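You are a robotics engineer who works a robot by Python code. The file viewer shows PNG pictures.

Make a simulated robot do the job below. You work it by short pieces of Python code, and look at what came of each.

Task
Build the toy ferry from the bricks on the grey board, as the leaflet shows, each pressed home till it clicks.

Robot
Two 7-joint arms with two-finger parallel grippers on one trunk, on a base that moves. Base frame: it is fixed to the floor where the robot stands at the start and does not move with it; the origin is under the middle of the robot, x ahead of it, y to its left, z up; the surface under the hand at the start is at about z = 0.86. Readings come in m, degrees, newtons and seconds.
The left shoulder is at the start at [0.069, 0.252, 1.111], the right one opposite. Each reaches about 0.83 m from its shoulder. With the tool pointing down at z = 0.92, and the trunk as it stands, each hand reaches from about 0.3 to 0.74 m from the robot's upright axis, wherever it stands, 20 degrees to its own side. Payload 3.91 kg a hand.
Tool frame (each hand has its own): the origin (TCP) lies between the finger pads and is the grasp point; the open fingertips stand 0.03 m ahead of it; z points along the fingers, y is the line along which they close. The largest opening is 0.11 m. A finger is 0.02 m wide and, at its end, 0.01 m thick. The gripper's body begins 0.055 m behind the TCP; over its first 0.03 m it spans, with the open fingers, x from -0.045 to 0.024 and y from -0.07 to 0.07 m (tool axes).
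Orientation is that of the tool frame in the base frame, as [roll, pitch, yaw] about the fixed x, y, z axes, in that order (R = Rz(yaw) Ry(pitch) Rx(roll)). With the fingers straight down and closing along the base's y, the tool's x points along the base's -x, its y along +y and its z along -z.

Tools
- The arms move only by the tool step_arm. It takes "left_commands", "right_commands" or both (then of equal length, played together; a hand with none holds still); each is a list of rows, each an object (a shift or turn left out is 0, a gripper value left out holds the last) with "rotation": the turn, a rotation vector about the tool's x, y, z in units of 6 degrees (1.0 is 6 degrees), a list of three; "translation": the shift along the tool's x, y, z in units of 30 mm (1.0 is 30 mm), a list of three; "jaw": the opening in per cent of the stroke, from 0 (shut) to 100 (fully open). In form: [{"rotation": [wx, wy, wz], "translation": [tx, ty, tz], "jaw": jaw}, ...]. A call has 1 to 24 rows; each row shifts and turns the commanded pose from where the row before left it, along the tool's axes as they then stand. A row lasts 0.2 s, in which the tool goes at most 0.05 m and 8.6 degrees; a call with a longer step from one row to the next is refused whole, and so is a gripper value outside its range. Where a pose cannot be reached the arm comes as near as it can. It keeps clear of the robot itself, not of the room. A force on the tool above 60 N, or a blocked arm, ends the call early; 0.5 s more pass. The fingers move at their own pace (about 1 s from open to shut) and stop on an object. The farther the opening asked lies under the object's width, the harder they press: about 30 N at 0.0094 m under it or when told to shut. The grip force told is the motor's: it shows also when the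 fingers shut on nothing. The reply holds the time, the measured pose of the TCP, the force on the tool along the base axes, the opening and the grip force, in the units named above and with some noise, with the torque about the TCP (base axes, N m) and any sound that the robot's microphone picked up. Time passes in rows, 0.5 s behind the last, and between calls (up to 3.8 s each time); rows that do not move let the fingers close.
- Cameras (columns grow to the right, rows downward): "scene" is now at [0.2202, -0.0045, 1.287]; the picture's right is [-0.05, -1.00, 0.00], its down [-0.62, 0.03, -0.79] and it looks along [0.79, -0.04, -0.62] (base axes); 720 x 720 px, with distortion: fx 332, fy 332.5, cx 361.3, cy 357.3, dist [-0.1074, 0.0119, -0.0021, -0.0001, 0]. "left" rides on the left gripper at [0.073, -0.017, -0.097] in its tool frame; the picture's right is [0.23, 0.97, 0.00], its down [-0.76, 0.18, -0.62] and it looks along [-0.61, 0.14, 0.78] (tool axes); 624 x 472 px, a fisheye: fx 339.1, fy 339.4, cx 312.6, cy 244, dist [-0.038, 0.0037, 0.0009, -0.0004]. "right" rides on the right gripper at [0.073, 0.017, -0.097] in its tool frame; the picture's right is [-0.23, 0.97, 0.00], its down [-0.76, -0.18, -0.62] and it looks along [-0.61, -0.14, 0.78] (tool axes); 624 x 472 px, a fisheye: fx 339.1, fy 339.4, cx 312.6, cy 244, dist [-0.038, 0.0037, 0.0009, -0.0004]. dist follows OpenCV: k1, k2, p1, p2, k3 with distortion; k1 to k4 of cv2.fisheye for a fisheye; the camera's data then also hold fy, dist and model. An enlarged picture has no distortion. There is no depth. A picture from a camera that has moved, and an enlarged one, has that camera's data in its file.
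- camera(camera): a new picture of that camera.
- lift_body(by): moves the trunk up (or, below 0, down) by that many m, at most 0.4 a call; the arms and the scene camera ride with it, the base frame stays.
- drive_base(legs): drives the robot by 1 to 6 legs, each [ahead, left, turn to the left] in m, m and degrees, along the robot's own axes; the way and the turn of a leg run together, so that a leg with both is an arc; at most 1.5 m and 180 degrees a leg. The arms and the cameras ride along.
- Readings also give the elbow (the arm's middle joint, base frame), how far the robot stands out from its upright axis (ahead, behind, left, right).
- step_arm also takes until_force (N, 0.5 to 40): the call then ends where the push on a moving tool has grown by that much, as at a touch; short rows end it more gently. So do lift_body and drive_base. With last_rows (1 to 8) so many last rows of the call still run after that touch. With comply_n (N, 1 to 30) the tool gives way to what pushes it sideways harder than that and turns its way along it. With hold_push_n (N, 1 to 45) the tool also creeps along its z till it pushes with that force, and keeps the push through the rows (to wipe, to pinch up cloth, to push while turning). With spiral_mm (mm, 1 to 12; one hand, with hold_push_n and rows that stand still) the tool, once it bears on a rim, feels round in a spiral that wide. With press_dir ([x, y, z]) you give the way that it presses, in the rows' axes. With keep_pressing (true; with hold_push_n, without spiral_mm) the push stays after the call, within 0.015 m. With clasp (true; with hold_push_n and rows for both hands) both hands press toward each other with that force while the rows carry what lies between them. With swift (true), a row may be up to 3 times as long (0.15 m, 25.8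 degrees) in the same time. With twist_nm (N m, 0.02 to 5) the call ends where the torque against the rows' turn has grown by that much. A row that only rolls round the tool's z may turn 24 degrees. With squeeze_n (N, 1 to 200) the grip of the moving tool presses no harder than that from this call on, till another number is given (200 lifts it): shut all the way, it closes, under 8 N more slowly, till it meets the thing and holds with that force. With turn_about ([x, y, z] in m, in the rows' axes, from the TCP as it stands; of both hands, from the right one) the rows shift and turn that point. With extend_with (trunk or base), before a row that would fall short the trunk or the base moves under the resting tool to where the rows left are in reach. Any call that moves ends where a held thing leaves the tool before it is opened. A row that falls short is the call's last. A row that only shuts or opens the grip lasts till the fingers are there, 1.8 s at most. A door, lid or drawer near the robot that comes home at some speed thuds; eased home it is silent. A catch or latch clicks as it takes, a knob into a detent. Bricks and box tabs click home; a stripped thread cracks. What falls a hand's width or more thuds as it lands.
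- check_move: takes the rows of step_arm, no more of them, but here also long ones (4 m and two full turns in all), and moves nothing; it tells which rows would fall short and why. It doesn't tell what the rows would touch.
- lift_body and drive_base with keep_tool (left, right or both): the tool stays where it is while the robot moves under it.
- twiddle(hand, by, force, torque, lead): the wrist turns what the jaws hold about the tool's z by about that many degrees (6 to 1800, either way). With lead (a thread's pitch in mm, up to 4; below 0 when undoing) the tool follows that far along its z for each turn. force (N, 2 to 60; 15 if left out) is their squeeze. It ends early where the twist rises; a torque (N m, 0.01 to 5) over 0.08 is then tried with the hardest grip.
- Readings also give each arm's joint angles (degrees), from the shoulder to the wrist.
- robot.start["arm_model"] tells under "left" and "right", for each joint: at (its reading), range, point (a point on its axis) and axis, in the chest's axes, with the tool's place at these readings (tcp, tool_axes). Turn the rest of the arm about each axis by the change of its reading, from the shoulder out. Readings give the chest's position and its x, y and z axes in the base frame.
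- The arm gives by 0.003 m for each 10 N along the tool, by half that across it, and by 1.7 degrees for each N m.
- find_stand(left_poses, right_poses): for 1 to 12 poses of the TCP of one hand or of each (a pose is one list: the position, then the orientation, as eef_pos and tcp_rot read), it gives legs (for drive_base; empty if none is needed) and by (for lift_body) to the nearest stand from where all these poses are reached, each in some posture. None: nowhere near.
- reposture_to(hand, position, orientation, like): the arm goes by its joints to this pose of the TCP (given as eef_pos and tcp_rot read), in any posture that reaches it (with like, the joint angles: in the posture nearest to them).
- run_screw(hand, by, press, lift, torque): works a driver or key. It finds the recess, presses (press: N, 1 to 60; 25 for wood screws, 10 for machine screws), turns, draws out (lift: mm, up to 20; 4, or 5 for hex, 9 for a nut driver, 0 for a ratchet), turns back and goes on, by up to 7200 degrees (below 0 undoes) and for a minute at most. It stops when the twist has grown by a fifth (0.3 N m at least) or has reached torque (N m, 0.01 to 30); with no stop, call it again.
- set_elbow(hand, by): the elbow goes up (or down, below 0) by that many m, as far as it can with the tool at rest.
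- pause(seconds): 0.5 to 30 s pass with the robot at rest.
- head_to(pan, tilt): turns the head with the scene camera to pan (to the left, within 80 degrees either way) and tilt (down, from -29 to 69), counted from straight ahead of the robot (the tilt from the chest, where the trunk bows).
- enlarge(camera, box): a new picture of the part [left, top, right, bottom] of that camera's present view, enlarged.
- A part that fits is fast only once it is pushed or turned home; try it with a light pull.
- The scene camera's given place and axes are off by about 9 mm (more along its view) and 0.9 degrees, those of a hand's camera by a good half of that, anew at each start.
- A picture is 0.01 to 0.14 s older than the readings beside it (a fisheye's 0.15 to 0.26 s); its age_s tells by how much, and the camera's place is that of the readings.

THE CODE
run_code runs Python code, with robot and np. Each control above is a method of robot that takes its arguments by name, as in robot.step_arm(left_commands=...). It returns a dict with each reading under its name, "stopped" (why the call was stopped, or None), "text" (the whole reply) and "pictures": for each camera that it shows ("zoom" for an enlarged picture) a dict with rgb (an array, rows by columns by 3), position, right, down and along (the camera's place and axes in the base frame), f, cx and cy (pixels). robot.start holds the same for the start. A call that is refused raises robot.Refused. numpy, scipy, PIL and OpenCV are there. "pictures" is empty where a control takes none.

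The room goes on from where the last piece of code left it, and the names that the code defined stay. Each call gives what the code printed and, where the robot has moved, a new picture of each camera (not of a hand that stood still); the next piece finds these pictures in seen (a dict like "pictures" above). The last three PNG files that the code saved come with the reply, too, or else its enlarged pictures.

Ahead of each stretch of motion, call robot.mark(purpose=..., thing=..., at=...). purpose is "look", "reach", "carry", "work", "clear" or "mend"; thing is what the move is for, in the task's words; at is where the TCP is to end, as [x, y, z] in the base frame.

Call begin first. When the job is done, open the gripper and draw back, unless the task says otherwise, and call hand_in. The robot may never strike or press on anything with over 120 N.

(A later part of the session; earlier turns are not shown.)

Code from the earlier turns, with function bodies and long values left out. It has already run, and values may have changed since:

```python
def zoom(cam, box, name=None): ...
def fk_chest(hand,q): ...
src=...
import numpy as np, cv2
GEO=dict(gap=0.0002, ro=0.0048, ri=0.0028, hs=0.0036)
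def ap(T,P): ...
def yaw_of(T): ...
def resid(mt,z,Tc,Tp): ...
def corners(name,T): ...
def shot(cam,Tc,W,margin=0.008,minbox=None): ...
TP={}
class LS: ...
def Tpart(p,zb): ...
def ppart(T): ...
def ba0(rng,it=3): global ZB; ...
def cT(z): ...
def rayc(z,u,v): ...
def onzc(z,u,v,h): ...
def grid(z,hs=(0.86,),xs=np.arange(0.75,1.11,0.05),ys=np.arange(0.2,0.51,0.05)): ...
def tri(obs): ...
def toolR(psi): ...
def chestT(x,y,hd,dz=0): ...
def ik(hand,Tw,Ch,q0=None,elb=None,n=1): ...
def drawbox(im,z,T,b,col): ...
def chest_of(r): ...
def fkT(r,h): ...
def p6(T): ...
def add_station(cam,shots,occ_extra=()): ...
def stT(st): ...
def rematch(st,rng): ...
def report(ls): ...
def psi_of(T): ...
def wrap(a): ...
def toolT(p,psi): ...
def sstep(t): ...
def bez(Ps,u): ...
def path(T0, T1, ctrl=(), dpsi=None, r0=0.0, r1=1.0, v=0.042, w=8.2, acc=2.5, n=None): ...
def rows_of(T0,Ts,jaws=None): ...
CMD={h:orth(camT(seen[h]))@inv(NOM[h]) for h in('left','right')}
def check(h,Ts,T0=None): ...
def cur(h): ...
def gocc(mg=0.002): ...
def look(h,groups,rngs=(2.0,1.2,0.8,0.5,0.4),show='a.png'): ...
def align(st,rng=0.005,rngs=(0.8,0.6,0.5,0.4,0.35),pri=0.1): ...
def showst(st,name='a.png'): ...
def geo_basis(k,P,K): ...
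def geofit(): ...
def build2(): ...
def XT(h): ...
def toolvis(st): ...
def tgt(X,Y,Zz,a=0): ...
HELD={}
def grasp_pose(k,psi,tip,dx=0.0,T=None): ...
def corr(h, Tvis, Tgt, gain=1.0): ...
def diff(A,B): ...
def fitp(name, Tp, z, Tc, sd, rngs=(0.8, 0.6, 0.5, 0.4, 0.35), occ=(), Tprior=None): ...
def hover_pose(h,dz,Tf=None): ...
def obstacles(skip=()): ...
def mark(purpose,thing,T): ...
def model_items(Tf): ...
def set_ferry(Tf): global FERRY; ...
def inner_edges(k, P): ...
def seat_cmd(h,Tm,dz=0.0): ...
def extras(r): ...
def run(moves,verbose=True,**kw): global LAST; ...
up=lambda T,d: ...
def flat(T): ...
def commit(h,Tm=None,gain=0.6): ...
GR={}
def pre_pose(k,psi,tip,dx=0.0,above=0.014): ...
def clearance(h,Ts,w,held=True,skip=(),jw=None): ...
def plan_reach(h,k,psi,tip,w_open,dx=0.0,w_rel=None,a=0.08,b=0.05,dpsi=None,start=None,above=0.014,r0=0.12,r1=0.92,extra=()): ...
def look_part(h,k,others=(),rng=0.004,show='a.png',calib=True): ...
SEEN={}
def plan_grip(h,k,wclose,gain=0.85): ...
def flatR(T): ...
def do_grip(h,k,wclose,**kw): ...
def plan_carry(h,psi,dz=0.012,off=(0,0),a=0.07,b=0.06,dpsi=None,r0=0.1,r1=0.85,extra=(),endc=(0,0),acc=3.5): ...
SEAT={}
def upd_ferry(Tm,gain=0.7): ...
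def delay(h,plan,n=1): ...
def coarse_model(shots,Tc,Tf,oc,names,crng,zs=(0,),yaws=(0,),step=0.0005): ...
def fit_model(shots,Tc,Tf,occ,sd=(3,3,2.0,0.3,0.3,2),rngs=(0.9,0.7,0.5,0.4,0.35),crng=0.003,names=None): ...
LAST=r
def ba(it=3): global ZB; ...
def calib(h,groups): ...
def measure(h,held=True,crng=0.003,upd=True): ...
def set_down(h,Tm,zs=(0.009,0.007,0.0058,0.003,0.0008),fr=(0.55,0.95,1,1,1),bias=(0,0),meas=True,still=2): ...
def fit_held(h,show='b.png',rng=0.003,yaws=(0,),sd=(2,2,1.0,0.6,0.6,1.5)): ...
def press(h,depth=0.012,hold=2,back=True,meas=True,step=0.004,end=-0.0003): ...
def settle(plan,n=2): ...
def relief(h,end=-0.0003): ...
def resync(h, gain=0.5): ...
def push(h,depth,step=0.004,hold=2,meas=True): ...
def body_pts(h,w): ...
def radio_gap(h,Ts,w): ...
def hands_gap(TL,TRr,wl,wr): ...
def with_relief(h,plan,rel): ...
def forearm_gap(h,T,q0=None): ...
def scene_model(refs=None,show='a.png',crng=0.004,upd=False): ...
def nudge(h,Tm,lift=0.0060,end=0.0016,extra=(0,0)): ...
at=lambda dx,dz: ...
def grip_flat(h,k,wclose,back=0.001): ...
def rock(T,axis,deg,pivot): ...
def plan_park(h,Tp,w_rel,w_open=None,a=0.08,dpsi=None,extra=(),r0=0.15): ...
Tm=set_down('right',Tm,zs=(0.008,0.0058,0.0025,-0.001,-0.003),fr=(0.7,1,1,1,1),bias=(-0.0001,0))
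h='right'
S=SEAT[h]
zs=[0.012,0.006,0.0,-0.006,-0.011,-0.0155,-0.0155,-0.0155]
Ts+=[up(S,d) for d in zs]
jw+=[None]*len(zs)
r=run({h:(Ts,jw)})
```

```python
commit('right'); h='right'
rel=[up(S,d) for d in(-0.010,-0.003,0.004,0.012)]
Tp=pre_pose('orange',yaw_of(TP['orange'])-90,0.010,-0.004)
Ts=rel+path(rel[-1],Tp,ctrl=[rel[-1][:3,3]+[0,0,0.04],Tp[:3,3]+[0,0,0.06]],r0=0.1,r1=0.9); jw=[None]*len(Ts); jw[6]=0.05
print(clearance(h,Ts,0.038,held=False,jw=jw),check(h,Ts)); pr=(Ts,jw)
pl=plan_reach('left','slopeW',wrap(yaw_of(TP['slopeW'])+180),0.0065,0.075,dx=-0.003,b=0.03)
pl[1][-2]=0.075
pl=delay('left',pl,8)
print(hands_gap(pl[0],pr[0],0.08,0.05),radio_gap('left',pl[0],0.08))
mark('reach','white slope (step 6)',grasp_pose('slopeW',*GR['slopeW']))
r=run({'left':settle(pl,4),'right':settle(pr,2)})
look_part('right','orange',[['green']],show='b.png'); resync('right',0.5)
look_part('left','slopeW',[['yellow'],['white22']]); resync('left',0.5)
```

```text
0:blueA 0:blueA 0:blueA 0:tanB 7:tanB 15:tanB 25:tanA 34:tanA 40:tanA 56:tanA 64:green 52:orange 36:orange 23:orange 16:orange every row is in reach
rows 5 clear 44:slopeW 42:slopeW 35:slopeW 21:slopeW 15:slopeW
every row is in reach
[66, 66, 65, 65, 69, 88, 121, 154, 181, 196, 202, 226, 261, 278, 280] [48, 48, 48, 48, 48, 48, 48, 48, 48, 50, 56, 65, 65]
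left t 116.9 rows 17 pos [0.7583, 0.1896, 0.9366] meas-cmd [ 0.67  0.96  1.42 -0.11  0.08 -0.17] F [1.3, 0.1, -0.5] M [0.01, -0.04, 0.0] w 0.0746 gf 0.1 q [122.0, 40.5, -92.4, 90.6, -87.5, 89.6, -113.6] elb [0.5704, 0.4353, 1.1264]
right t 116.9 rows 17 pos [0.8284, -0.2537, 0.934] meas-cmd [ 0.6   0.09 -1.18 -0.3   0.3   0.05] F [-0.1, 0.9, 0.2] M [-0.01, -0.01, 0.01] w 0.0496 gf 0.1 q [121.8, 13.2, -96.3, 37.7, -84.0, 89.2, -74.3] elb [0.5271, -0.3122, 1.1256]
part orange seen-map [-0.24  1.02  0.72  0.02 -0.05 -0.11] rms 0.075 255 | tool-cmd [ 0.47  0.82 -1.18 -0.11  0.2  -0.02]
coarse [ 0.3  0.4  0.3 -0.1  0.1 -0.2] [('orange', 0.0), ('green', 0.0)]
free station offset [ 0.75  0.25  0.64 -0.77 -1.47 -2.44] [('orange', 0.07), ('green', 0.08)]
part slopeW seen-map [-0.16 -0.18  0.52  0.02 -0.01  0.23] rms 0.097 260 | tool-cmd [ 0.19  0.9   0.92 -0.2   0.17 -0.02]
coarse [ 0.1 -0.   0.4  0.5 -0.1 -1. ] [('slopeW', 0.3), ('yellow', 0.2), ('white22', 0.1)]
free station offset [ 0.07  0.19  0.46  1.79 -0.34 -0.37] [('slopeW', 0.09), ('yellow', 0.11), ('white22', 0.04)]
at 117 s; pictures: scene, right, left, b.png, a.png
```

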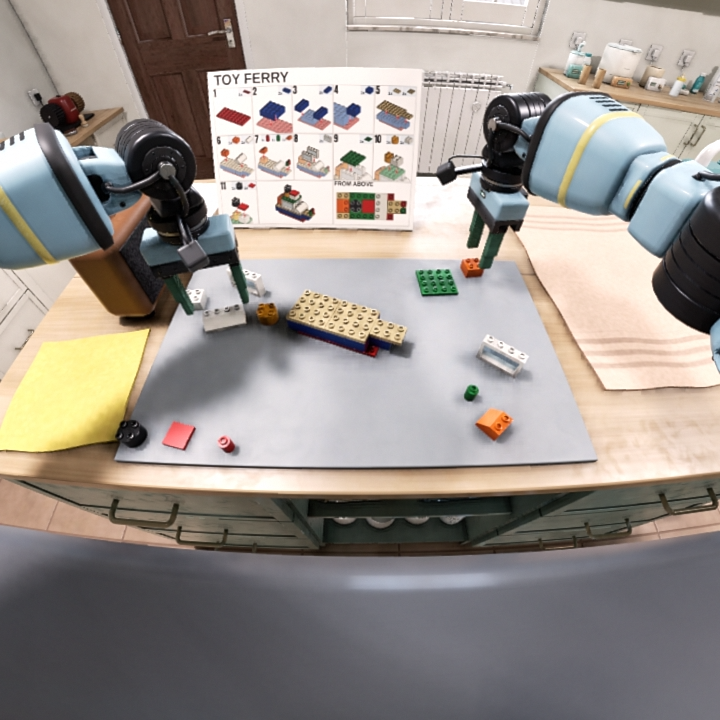

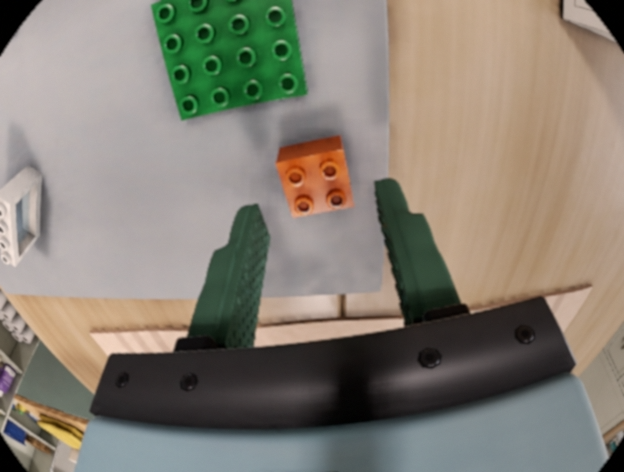

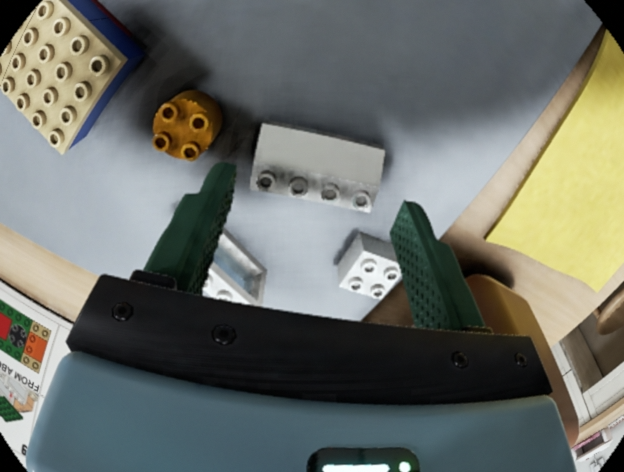

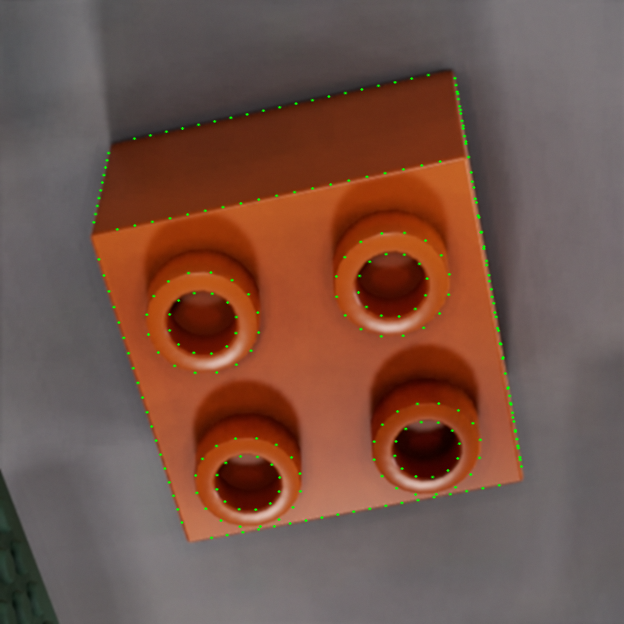

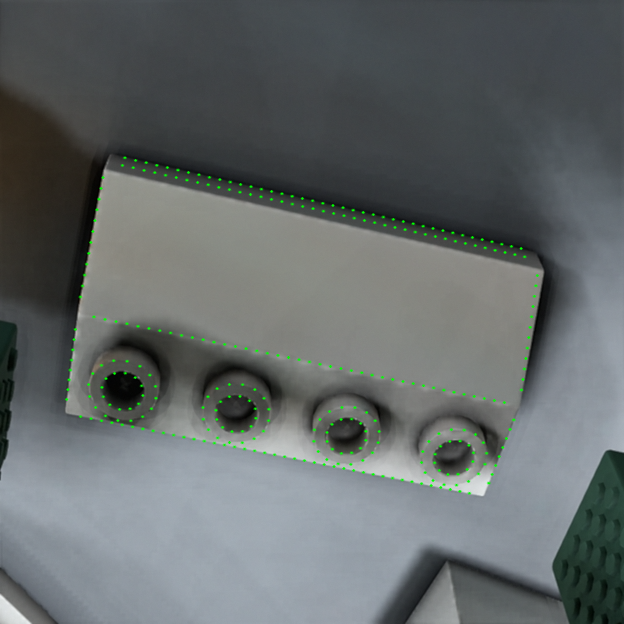

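```python
src=src.replace("(a,0.0036),(0,h)","(a,GEO.get('lip',0.006)),(0,h)")
i0=src.index('def mk('); i1=src.index('SPEC=dict('); exec(src[i0:i1])
h='left'; Tc=cur(h); z=shot(h,Tc,corners('slopeW',TP['slopeW']),margin=0.005); res=[]
for lip in (0.005,0.0055,0.006,0.0064,0.007):
    GEO['lip']=lip; build2(); T1,mt=fitp('slopeW',SEEN['slopeW'],z,Tc,(3,3,0.8,0.15,0.15,2),occ=gocc(0.0015))
    sel=np.abs(mt['P'][:,2]-lip)<1e-6; rr=resid(mt,z,Tc,T1); res.append((lip,round(mt['rms'],3),round(float(np.median(rr[sel])),2),sel.sum()))
print(res); GEO['lip']=min(res,key=lambda x:abs(x[2]))[0]; build2()
look_part('left','slopeW',calib=False)
Tl,jl,Hl=plan_grip('left','slopeW',0.05); Tr_,jr,Hr=plan_grip('right','orange',0.018)
print(len(Tl),len(Tr_))
```

```text
numpy/_core/fromnumeric.py:3860: RuntimeWarning: Mean of empty slice.
  return _methods._mean(a, axis=axis, dtype=dtype,
numpy/_core/_methods.py:144: RuntimeWarning: invalid value encountered in scalar divide
  ret = ret.dtype.type(ret / rcount)
[(0.005, 0.096, nan, np.int64(0)), (0.0055, 0.149, 0.42, np.int64(40)), (0.006, 0.135, 0.2, np.int64(40)), (0.0064, 0.106, 0.11, np.int64(40)), (0.007, 0.064, 0.0, np.int64(40))]
part slopeW seen-map [-0.06 -0.15  0.4   0.04 -0.    0.37] rms 0.113 278 | tool-cmd [-0.2   0.46  0.43 -0.17  0.15  0.01]
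grip clear 11:slopeW 4:slopeW 4:slopeW 4:slopeW
grip clear 13:orange 8:orange 8:orange 8:orange
5 5
at 117 s; pictures: a.png
```

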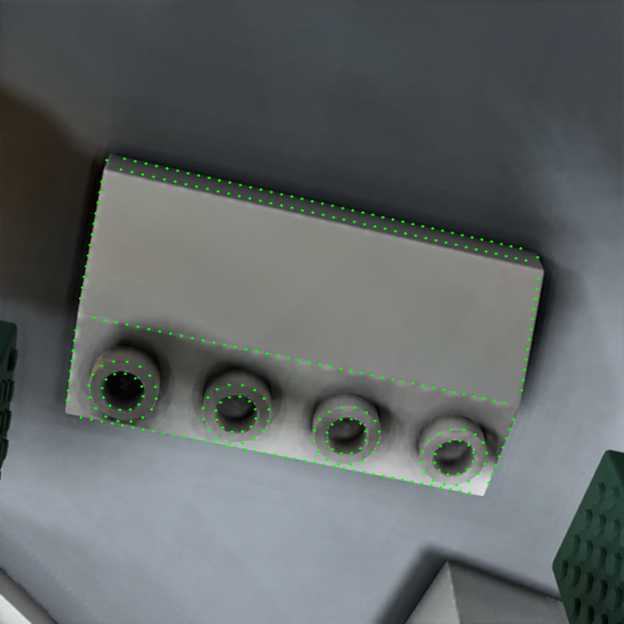

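```python
GEO['lip']=0.007; build2()
look_part('left','slopeW',calib=False)
Tl,jl,Hl=plan_grip('left','slopeW',0.05); Tr_,jr,Hr=plan_grip('right','orange',0.018)
assert len(Tl)==len(Tr_)
r=run({'left':(Tl,jl),'right':(Tr_,jr)})
HELD['left']=('slopeW',Hl); HELD['right']=('orange',Hr)
fit_held('left','a.png'); fit_held('right','b.png')
Ts=plan_carry('left',60.5,a=0.09,b=0.05,dz=0.010)
print(hands_gap(Ts,[CMD['right']],0.063,0.031),radio_gap('left',Ts,0.063))
```

```text
part slopeW seen-map [-0.16 -0.13  0.48  0.02 -0.01  0.09] rms 0.063 305 | tool-cmd [-0.2   0.46  0.43 -0.17  0.15  0.01]
grip clear 11:slopeW 4:slopeW 4:slopeW 4:slopeW
grip clear 13:orange 8:orange 8:orange 8:orange
left t 118.5 rows 5 pos [0.7587, 0.1886, 0.9051] meas-cmd [ 1.02  0.55  0.87 -0.11  0.08 -0.25] F [-0.4, 0.3, -0.5] M [-0.01, 0.0, -0.01] w 0.063 gf 30.1 q [120.1, 40.3, -94.9, 90.7, -88.9, 85.9, -113.4] elb [0.5702, 0.4301, 1.1152]
right t 118.5 rows 5 pos [0.8272, -0.2533, 0.9091] meas-cmd [-0.21  0.15  0.14  0.2   0.2   0.14] F [-0.4, -0.3, 0.8] M [0.0, 0.02, 0.03] w 0.0305 gf 30.1 q [119.6, 13.4, -96.4, 38.1, -84.4, 86.9, -74.2] elb [0.5247, -0.3107, 1.1118]
held slopeW pos [ 2.71 -0.14 36.92] tilt [-0.25 -0.08] yaw -0.06 rms 0.1 273 over board 0.7
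held orange pos [ 3.61 -0.21 40.42] tilt [ 0.18 -0.39] yaw -0.04 rms 0.071 202 over board 0.1
rows 12 clear 8:yellow 10:yellow 13:yellow 27:yellow 35:tanB 36:tanB 40:tanB 41:tanB 36:tanA 25:tanA 11:tanA 5:tanA
every row is in reach
[279, 278, 266, 239, 214, 191, 169, 147, 123, 107, 104, 103] [66, 67, 80, 110, 141, 172, 199, 230, 267, 293, 299, 300]
at 119 s; pictures: scene, right, left, a.png, b.png
```

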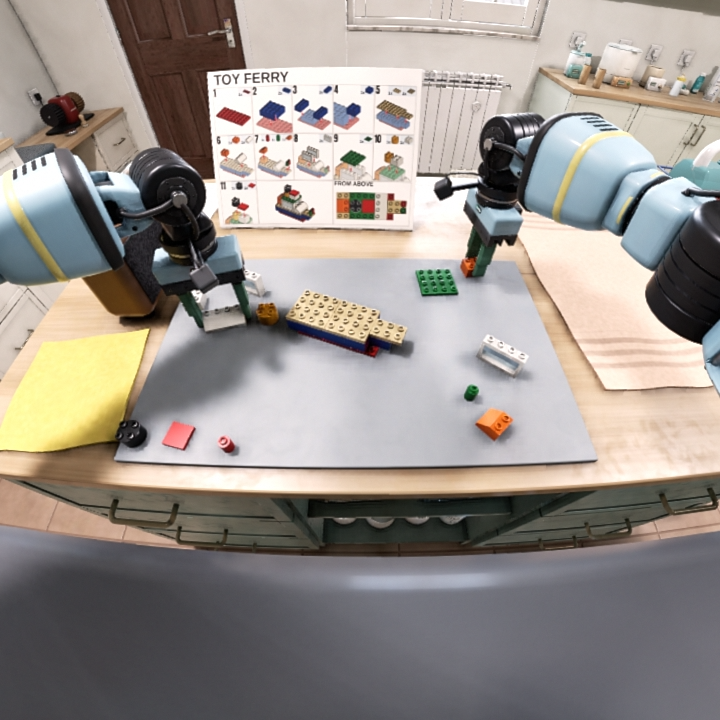

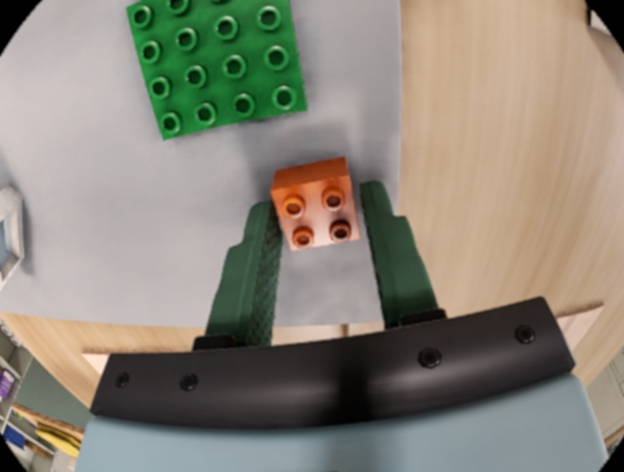

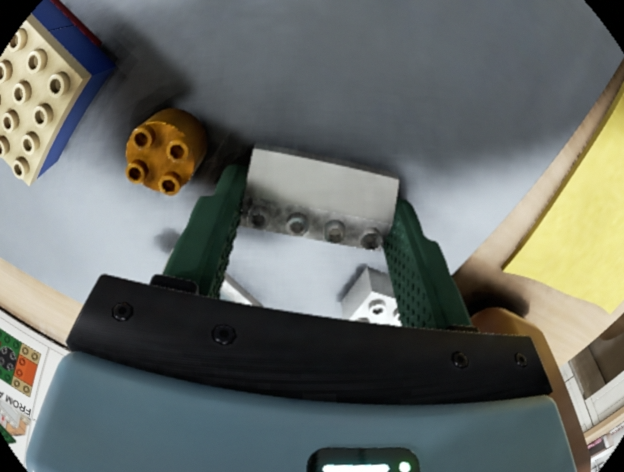

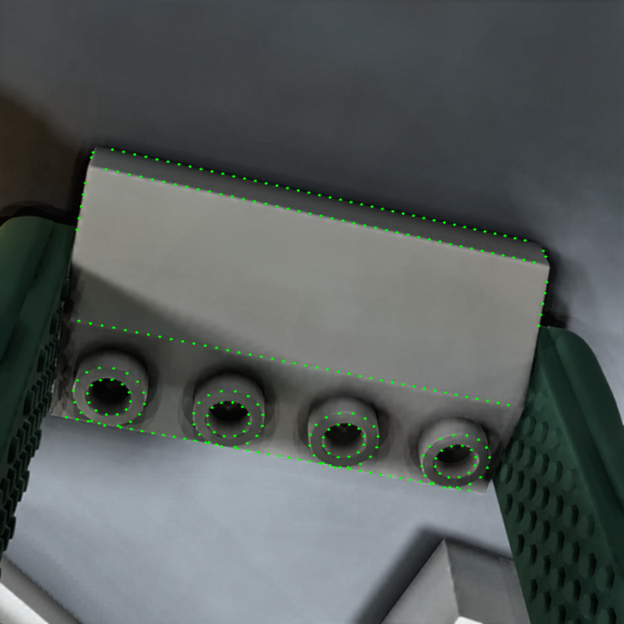

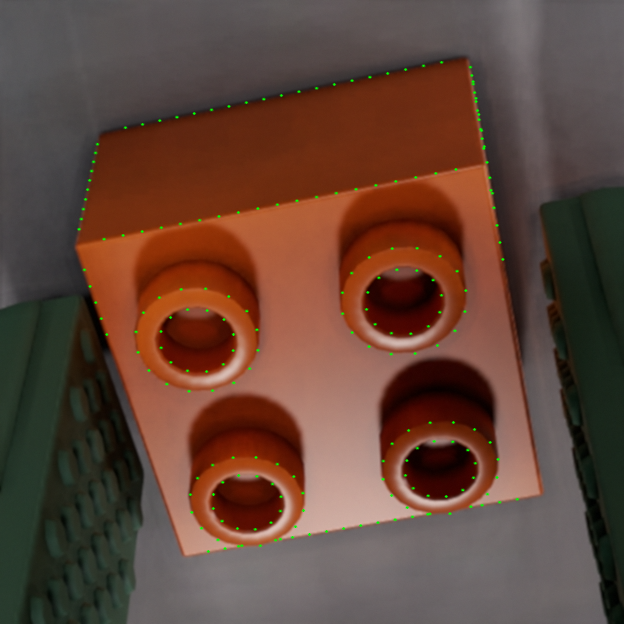

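```python
mark('carry','white slope (step 6)',hover_pose('left',0))
r=run({'left':settle((Ts,None),3)})
Tm=measure('left')
```

```text
left t 121.6 rows 15 pos [0.6985, -0.0249, 0.9462] meas-cmd [ 0.34 -0.2  -0.41 -0.31  0.06 -0.12] F [-0.6, 0.2, -0.6] M [0.03, -0.02, 0.02] w 0.0626 gf 29.4 q [122.7, 11.6, -92.8, 82.1, -85.4, 88.4, -41.6] elb [0.6067, 0.272, 1.1407]
held slopeW pos [ 2.72 -0.07 36.86] tilt [-0.42 -0.03] yaw -0.04 rms 0.077 274 over board 42.8
model coarse [1.5 0.5 1.5 0. ] fit d [ 1.54  0.06  1.39 -0.21 -0.27  0.22] rms 0.139 N 1020 
model coarse [0. 0. 0. 0.] fit d [-0.11 -0.11  0.09  0.    0.05  0.02] rms 0.08 N 1451 
>> held vs seat (ferry axes): mm [-0.26 -0.53  9.21] tilt [-0.72 -0.23] yaw -0.21 | tool-cmd [-0.43 -0.34  0.72 -0.47  0.22  0.04]
at 122 s; pictures: scene, left, a.png
```

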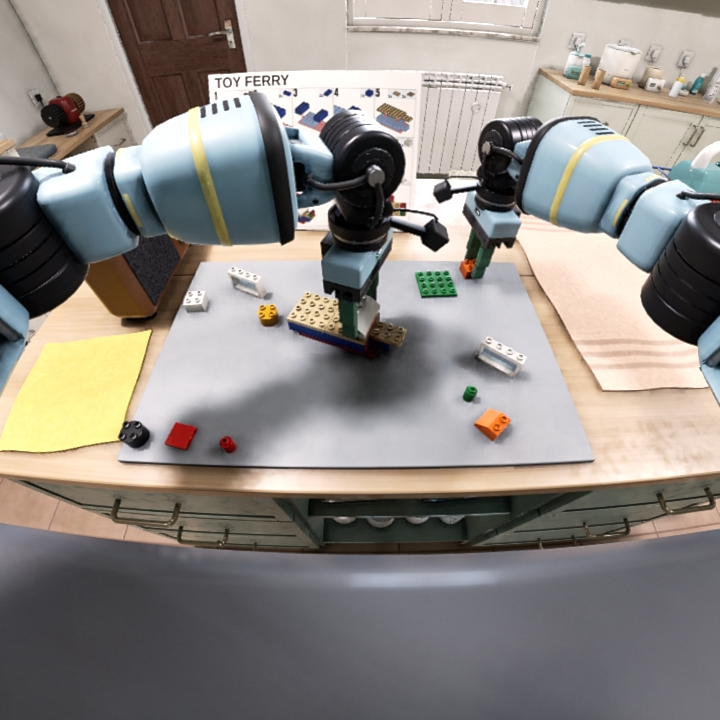

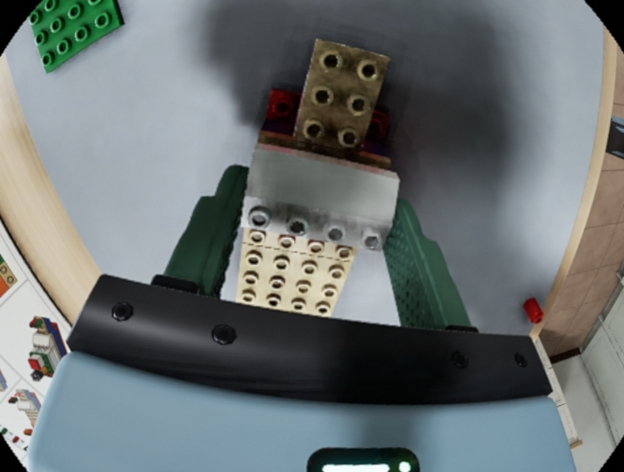

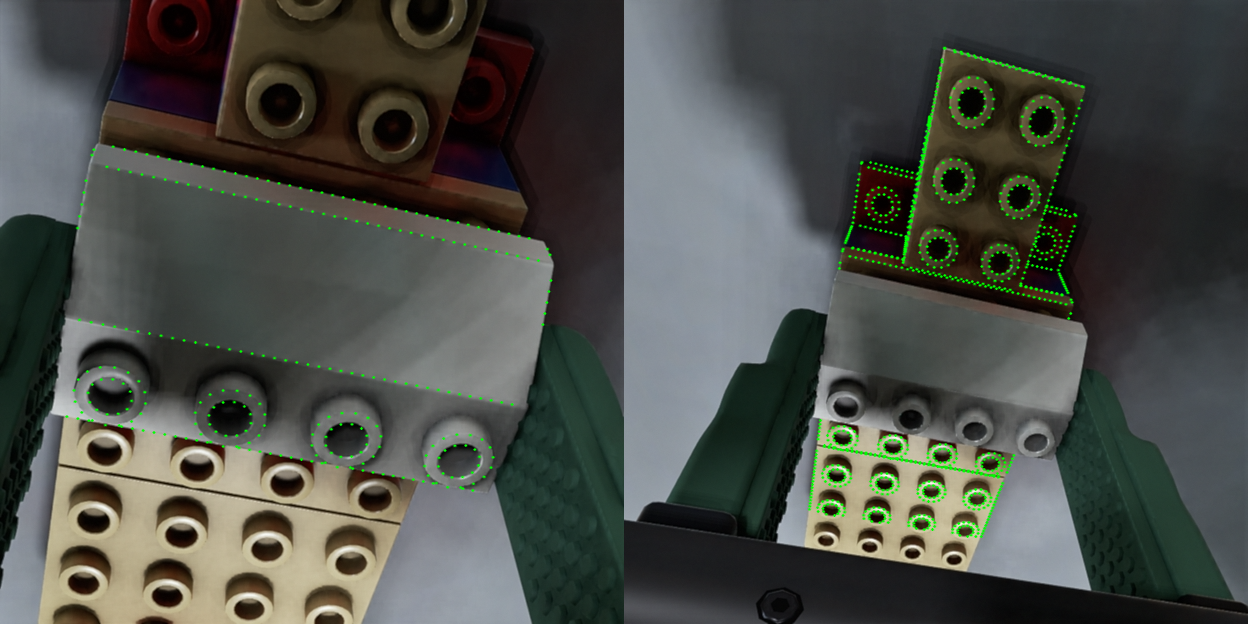

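```python
resync('left',0.6)
Tm=set_down('left',Tm,zs=(0.0072,0.0056,0.003,0.0005),fr=(0.9,1,1,1))
```

```text
left t 122.9 rows 6 pos [0.698, -0.0253, 0.9404] meas-cmd [-0.28  0.32  2.26 -0.19 -0.13 -0.21] F [-0.6, 0.7, 4.3] M [-0.01, 0.0, 0.03] w 0.0626 gf 30.3 q [122.4, 10.8, -93.4, 81.4, -86.0, 88.5, -41.5] elb [0.6075, 0.2671, 1.1399]
held slopeW pos [ 2.75 -0.07 36.94] tilt [-0.57  0.02] yaw 0.02 rms 0.081 267 over board 34.8
model coarse [-0.5  0.5  0.   0. ] fit d [-0.61  0.29 -0.48 -0.09 -0.25  0.02] rms 0.134 N 929 
model coarse [0. 0. 0. 0.] fit d [-0.11 -0.05  0.11  0.08  0.08  0.01] rms 0.077 N 1338 
>> held vs seat (ferry axes): mm [ 0.02 -0.04  3.08] tilt [ 0.03 -0.02] yaw -0.19 | tool-cmd [ 0.14  0.61  1.3  -0.25 -0.09 -0.12]
at 123 s; pictures: scene, left, a.png
```

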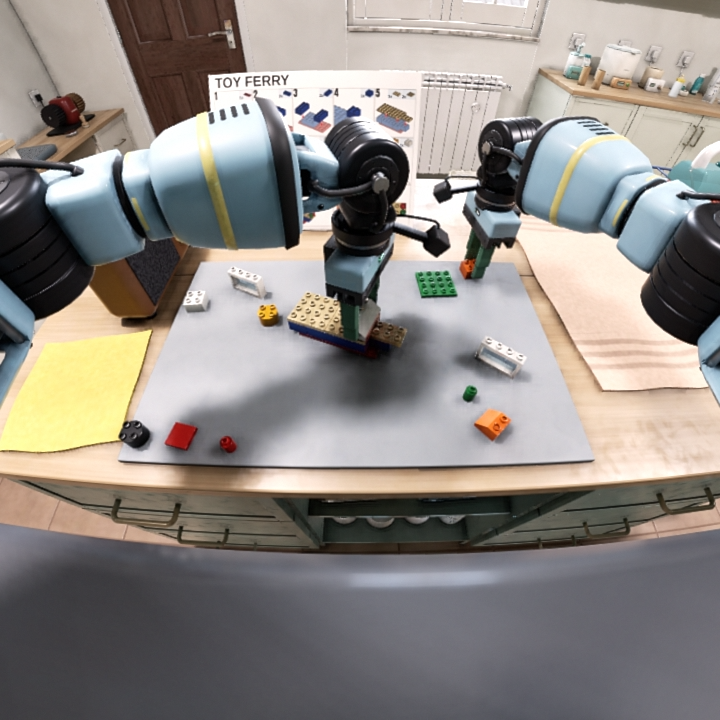

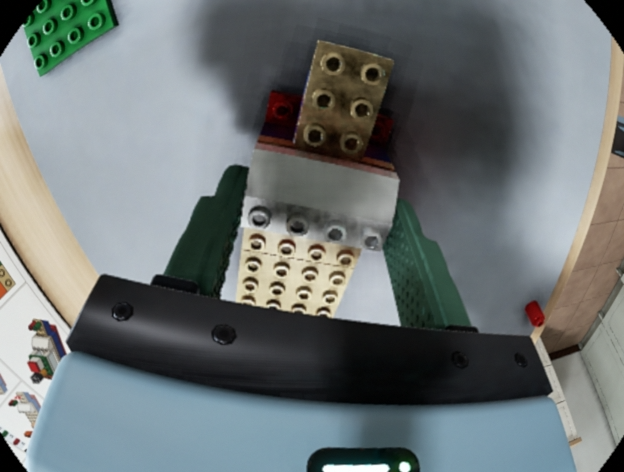

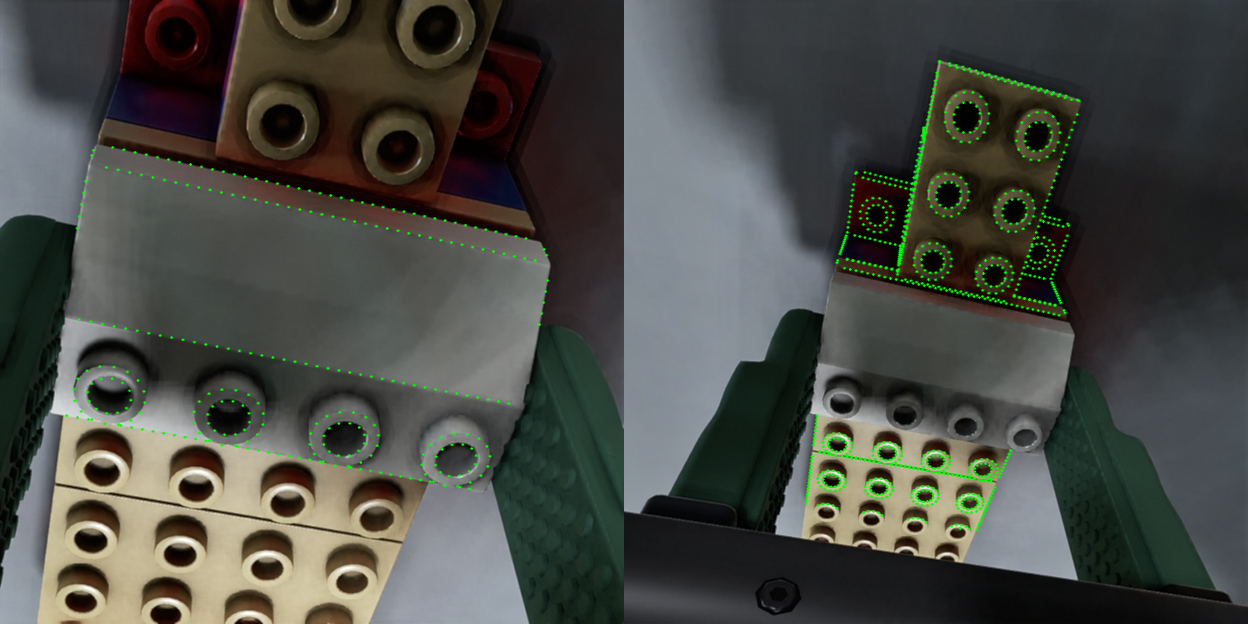

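```python
mark('work','white slope (step 6)',SEAT['left'])
Tm=push('left',0.015)
```

```text
** stopped: None ['heard: click']
left t 124.2 rows 6 pos [0.6989, -0.0252, 0.9363] meas-cmd [ 0.62  0.42 13.66 -0.59 -0.02 -0.31] F [-0.7, 1.5, 28.0] M [-0.08, 0.18, -0.02] w 0.0626 gf 29.9 q [122.9, 10.9, -94.7, 81.4, -85.2, 87.0, -41.8] elb [0.6059, 0.2672, 1.1408]
mean force [-0.51, 1.64, 27.45]
held slopeW pos [ 2.69 -0.06 36.97] tilt [-0.47 -0.01] yaw -0.04 rms 0.096 271 over board 32.6
model coarse [1. 0. 0. 0.] fit d [ 1.46  0.01  0.75 -0.2  -0.21  0.01] rms 0.131 N 925 
model coarse [0. 0. 0. 0.] fit d [-0.04 -0.05  0.22  0.05  0.07  0.02] rms 0.081 N 1314 
>> held vs seat (ferry axes): mm [-0.02 -0.01 -0.42] tilt [-0.25 -0.26] yaw -0.13 | tool-cmd [-0.68 -0.69 14.63 -0.61 -0.03 -0.11]
at 124 s; pictures: scene, left, a.png
```

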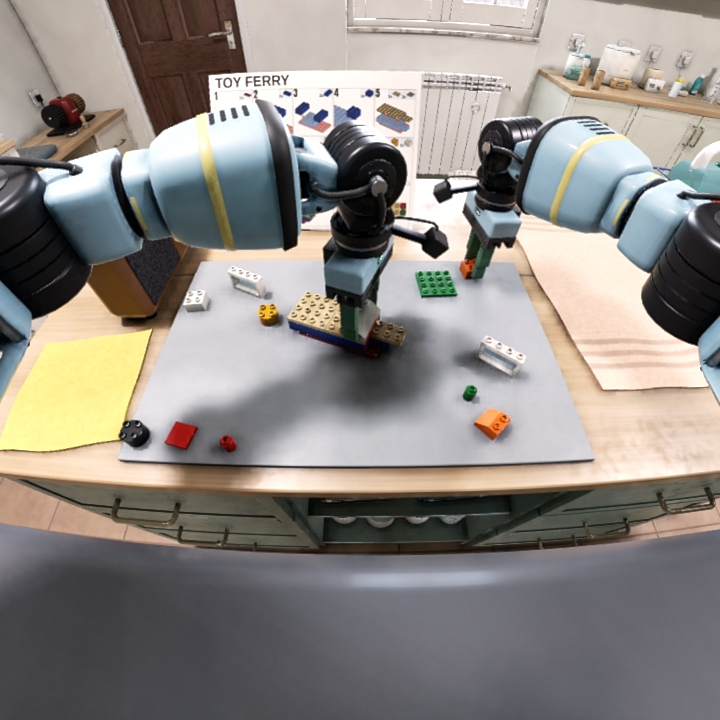

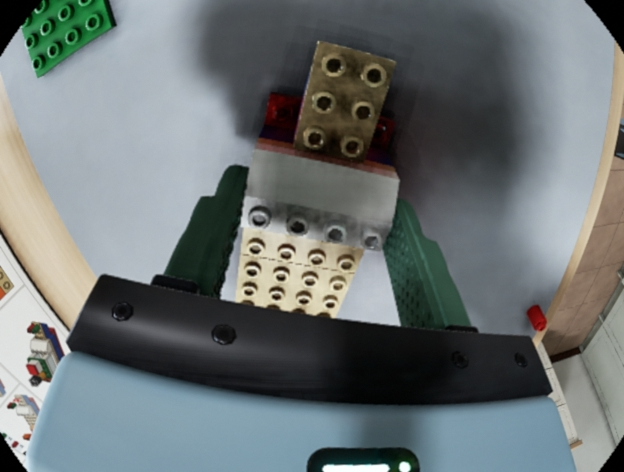

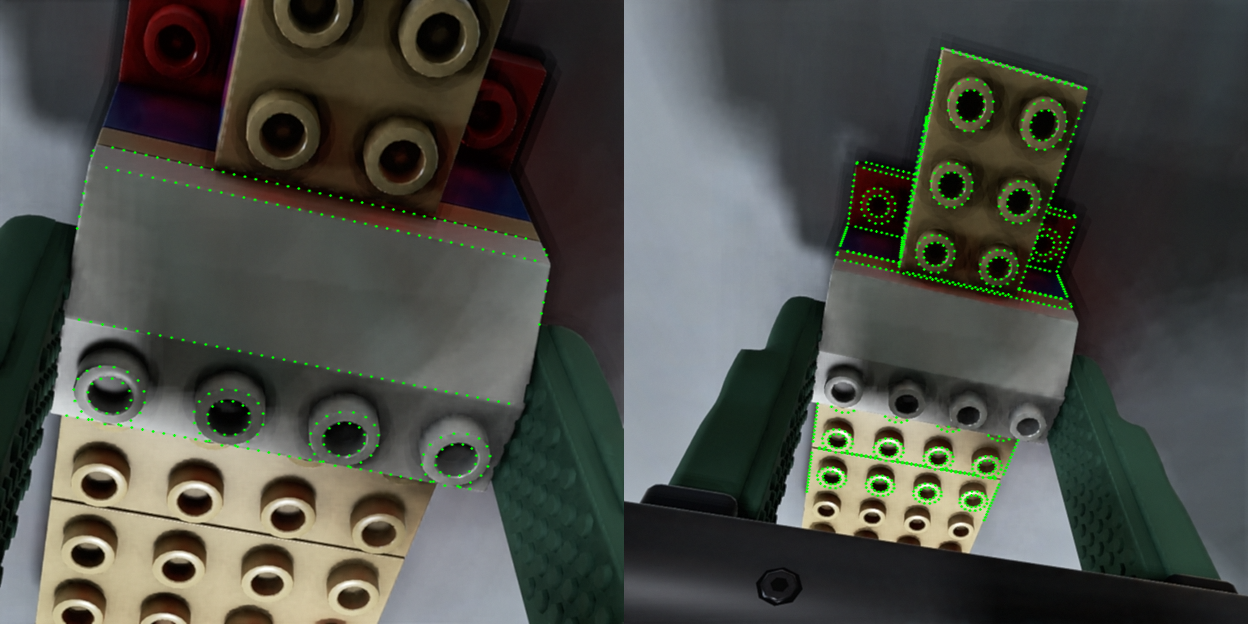

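```python
commit('left')
Ch=chest_of(LAST)
for psi in(-29.5,-60,-90):
    for zz in(0.905,0.95):
        T=toolT([*TP['cylR'][:2,3],zz],psi); e,q=ik('right',T,Ch,q0=np.array([123,-7,-96,56,-82,87,-70.])); print(psi,zz,round(e,1),q.round(0),ap(Ch,fk_chest('right',q)[2][3]).round(3))
T=toolT([*TP['cylR'][:2,3],0.905],-29.5)
mid=toolT([0.66,-0.12,1.0],-60)
print(robot.check_move(right_commands=rows_of(CMD['right'],[up(CMD['right'],0.06),mid,up(T,0.05),T]))['text'])
```

```text
-29.5 0.905 0.0 [121. -16. -96.  86. -87.  83. -57.] [ 0.527 -0.144  1.13 ]
-29.5 0.95 0.0 [126. -15. -93.  86. -82.  86. -58.] [ 0.525 -0.145  1.158]
-60 0.905 0.0 [121. -16. -96.  86. -87.  83. -27.] [ 0.527 -0.144  1.128]
-60 0.95 0.0 [127. -15. -94.  86. -81.  84. -27.] [ 0.524 -0.145  1.165]
-90 0.905 0.0 [121. -16. -96.  86. -87.  83.   3.] [ 0.527 -0.144  1.13 ]
-90 0.95 0.0 [129. -16. -95.  86. -79.  83.   2.] [ 0.523 -0.144  1.172]
right hand would fall short: row 2, 3, 4 (row 2: the arm would meet the other arm; short by 0.074 m and 10.0 degrees; another posture of the arm reaches the last pose; with extend_with the robot looks for a place from which the rows are in reach)
at 124 s; pictures: scene
```

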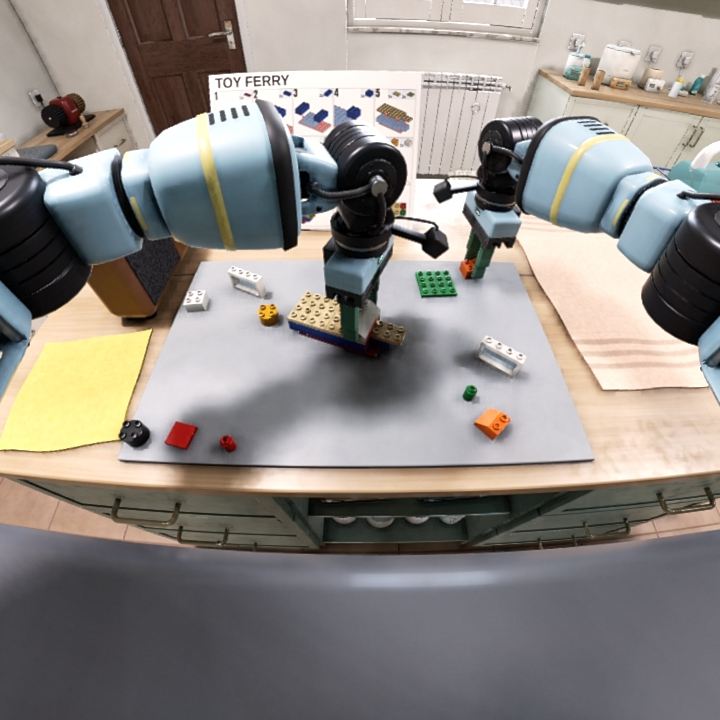

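```python
pl=plan_park('left',toolT([0.695,0.255,0.995],-29.5),0.075,0.03,a=0.075)
pl[1][:]=[None if (j is not None and j<0.05) else j for j in pl[1]]; pl[1][9]=0.008
fit_held('right')
Ts=plan_carry('right',-119.5,a=0.12,b=0.06,dz=0.010)
pr=delay('right',(Ts,[None]*len(Ts)),8)
print(clearance('left',pl[0],0.063,held=False,jw=pl[1]))
print(hands_gap(pl[0],pr[0],0.07,0.031),radio_gap('left',pl[0],0.03),len(pl[0]),len(pr[0]))
```

```text
rows 19 clear 5:slopeW 5:slopeW 5:slopeW 5:slopeW 5:slopeW 4:slopeW 20:slopeW 37:slopeW 51:slopeW 63:slopeW 65:tanB 66:tanB 69:tanB 76:tanB 85:yellow 89:yellow 99:yellow 105:white22 105:white22
every row is in reach
held orange pos [ 3.54 -0.18 40.49] tilt [ 0.21 -0.41] yaw -0.07 rms 0.066 202 over board 1.2
rows 13 clear 25:green 24:green 29:green 47:green 67:green 77:green 69:slopeW 48:slopeW 34:slopeW 35:slopeW 27:tanB 11:tanB 5:tanB
right hand would fall short: row 8, 9, 10, 11, 12 (row 8: the arm would meet the other arm; short by 0.03 m and 3.0 degrees; no clear posture reaches the last pose from here; it does with the base 0.0 m ahead and 0.1 to the left and the trunk moved by -0.3; with extend_with the robot looks for a place from which the rows are in reach)
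0:blueD 0:tanA 0:tanA 5:slopeW 5:slopeW 4:slopeW 20:slopeW 37:slopeW 48:slopeW 64:tanB 65:tanB 67:tanB 73:tanB 81:tanB 86:yellow 92:yellow 103:yellow 109:white22 108:white22
[103, 102, 102, 102, 102, 106, 128, 151, 172, 193, 202, 188, 169, 153, 142, 132, 122, 106, 90, 84, 84] [301, 301, 301, 301, 301, 297, 270, 244, 222, 202, 181, 161, 142, 124, 106, 89, 72, 61, 57] 19 21
at 124 s; pictures: scene, b.png
```

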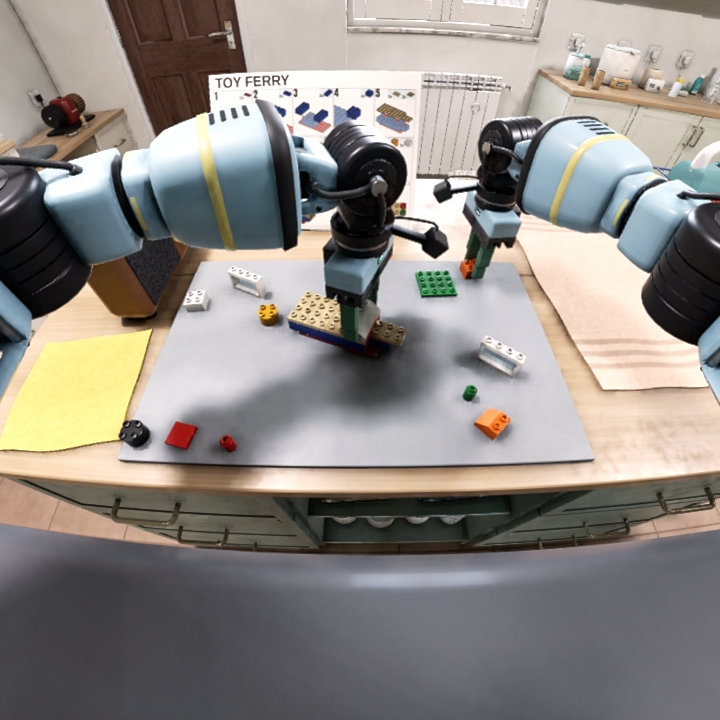

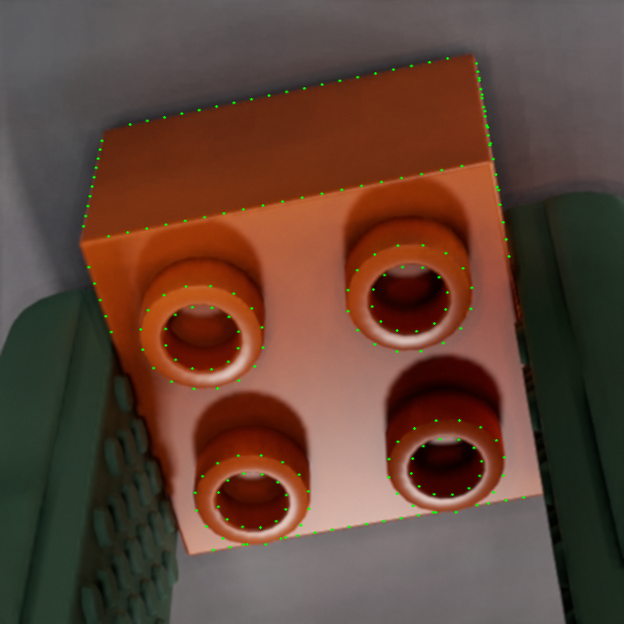

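```python
def check2(moves):
    n=max(len(m[0]) for m in moves.values()); args={}
    for h,(Ts,jw) in moves.items():
        rows=rows_of(CMD[h],Ts); rows+=[dict(translation=[0,0,0])]*(n-len(rows)); args[h+'_commands']=rows[:24]
    return robot.check_move(**args)['text']
mv={'left':pl,'right':settle(pr,3)}
t=check2(mv); print(t); assert 'short' not in t
mark('carry','orange 2x2 brick (step 6)',hover_pose('right',0))
r=run(mv)
Tm=measure('right')
```

```text
every row is in reach
left t 129.3 rows 24 pos [0.695, 0.2552, 0.9955] meas-cmd [ 0.    0.2   0.5  -0.24 -0.21 -0.3 ] F [0.3, 0.5, -0.4] M [-0.01, 0.01, -0.01] w 0.0092 gf 0.1 q [124.4, 55.5, -85.9, 107.6, -84.0, 97.4, -149.1] elb [0.5183, 0.5067, 1.1425]
right t 129.3 rows 24 pos [0.7411, 0.0517, 0.949] meas-cmd [-1.41 -0.17 -1.16  0.14  0.04 -0.08] F [0.3, 0.0, -1.1] M [0.0, -0.02, -0.02] w 0.0305 gf 30.1 q [123.5, -10.0, -94.8, 51.5, -82.5, 88.7, -7.1] elb [0.5348, -0.1755, 1.1442]
held orange pos [ 3.55 -0.14 40.35] tilt [ 0.43 -0.46] yaw -0.11 rms 0.067 205 over board 41.7
model coarse [0.5 1.  0.  0. ] fit d [ 0.16  0.92  0.49  0.19 -0.08 -0.2 ] rms 0.099 N 598 
model coarse [0. 0. 0. 0.] fit d [ 0.04  0.    0.13  0.01  0.03 -0.02] rms 0.066 N 783 
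>> held vs seat (ferry axes): mm [-0.14 -0.5   9.08] tilt [-0.18 -0.16] yaw -0.03 | tool-cmd [ 0.18 -0.15 -0.49  0.22 -0.03 -0.28]
at 129 s; pictures: scene, right, left, a.png
```

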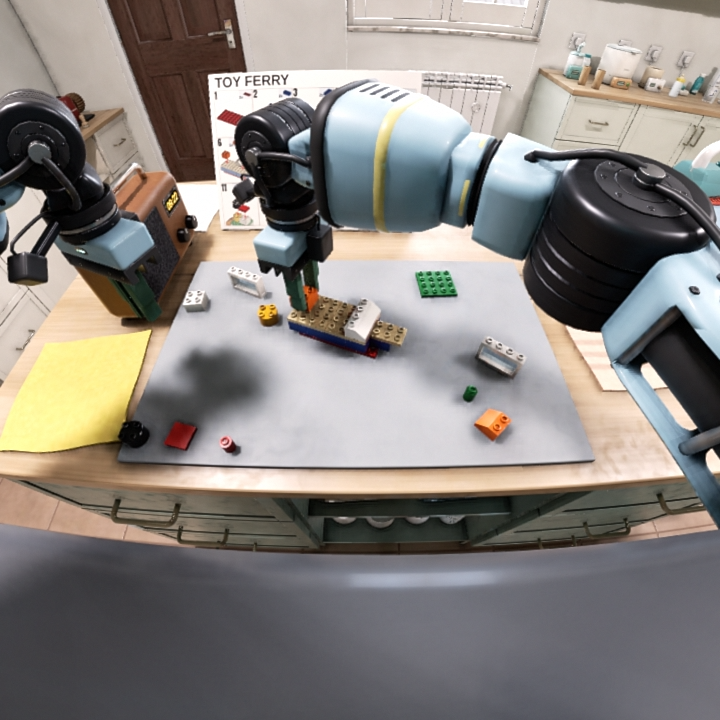

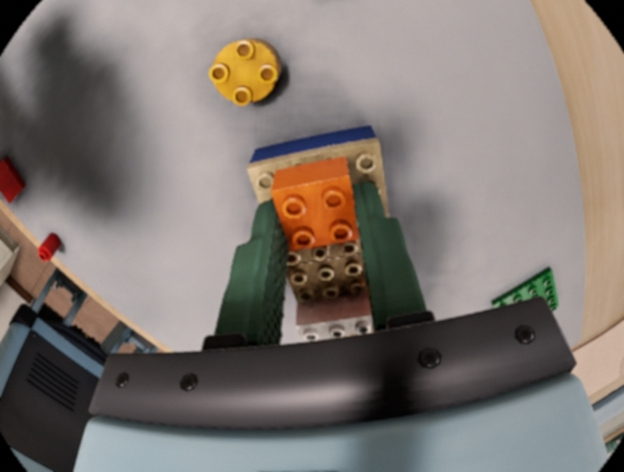

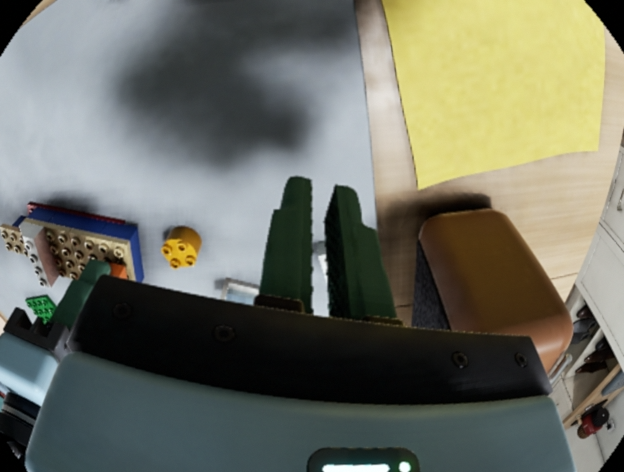

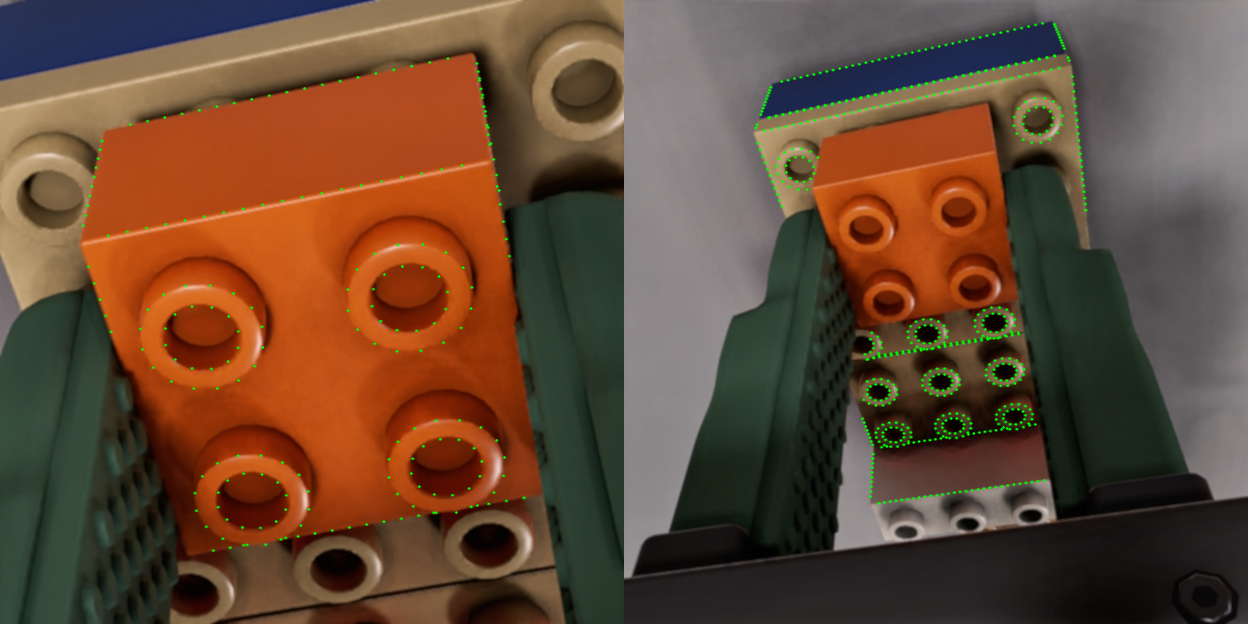

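```python
resync('right',0.5)
mark('work','orange 2x2 brick (step 6)',hover_pose('right',0))
Tm=set_down('right',Tm,zs=(0.007,0.0056,0.003,0.0,-0.004,-0.008),fr=(1,1,1,1,1,1))
```

```text
right t 131.0 rows 8 pos [0.7431, 0.0505, 0.9442] meas-cmd [ 0.44 -0.73 11.52  0.    0.02 -0.08] F [-0.4, -3.1, 24.4] M [-0.05, 0.26, 0.01] w 0.0305 gf 30.3 q [122.8, -10.1, -95.0, 50.8, -82.8, 88.2, -7.6] elb [0.5339, -0.1738, 1.137]
held orange pos [ 3.56 -0.13 40.31] tilt [ 0.44 -0.43] yaw -0.15 rms 0.067 205 over board 36.7
model coarse [0.  1.  1.5 0. ] fit d [ 0.6   1.13  0.63  0.23 -0.18  0.1 ] rms 0.093 N 547 
model coarse [0. 0. 0. 0.] fit d [0.01 0.05 0.16 0.05 0.01 0.01] rms 0.064 N 659 
>> held vs seat (ferry axes): mm [0.57 1.15 4.09] tilt [0.03 0.02] yaw -0.05 | tool-cmd [ 1.4  -1.7  11.99  0.08 -0.06 -0.15]
at 131 s; pictures: scene, right, a.png
```

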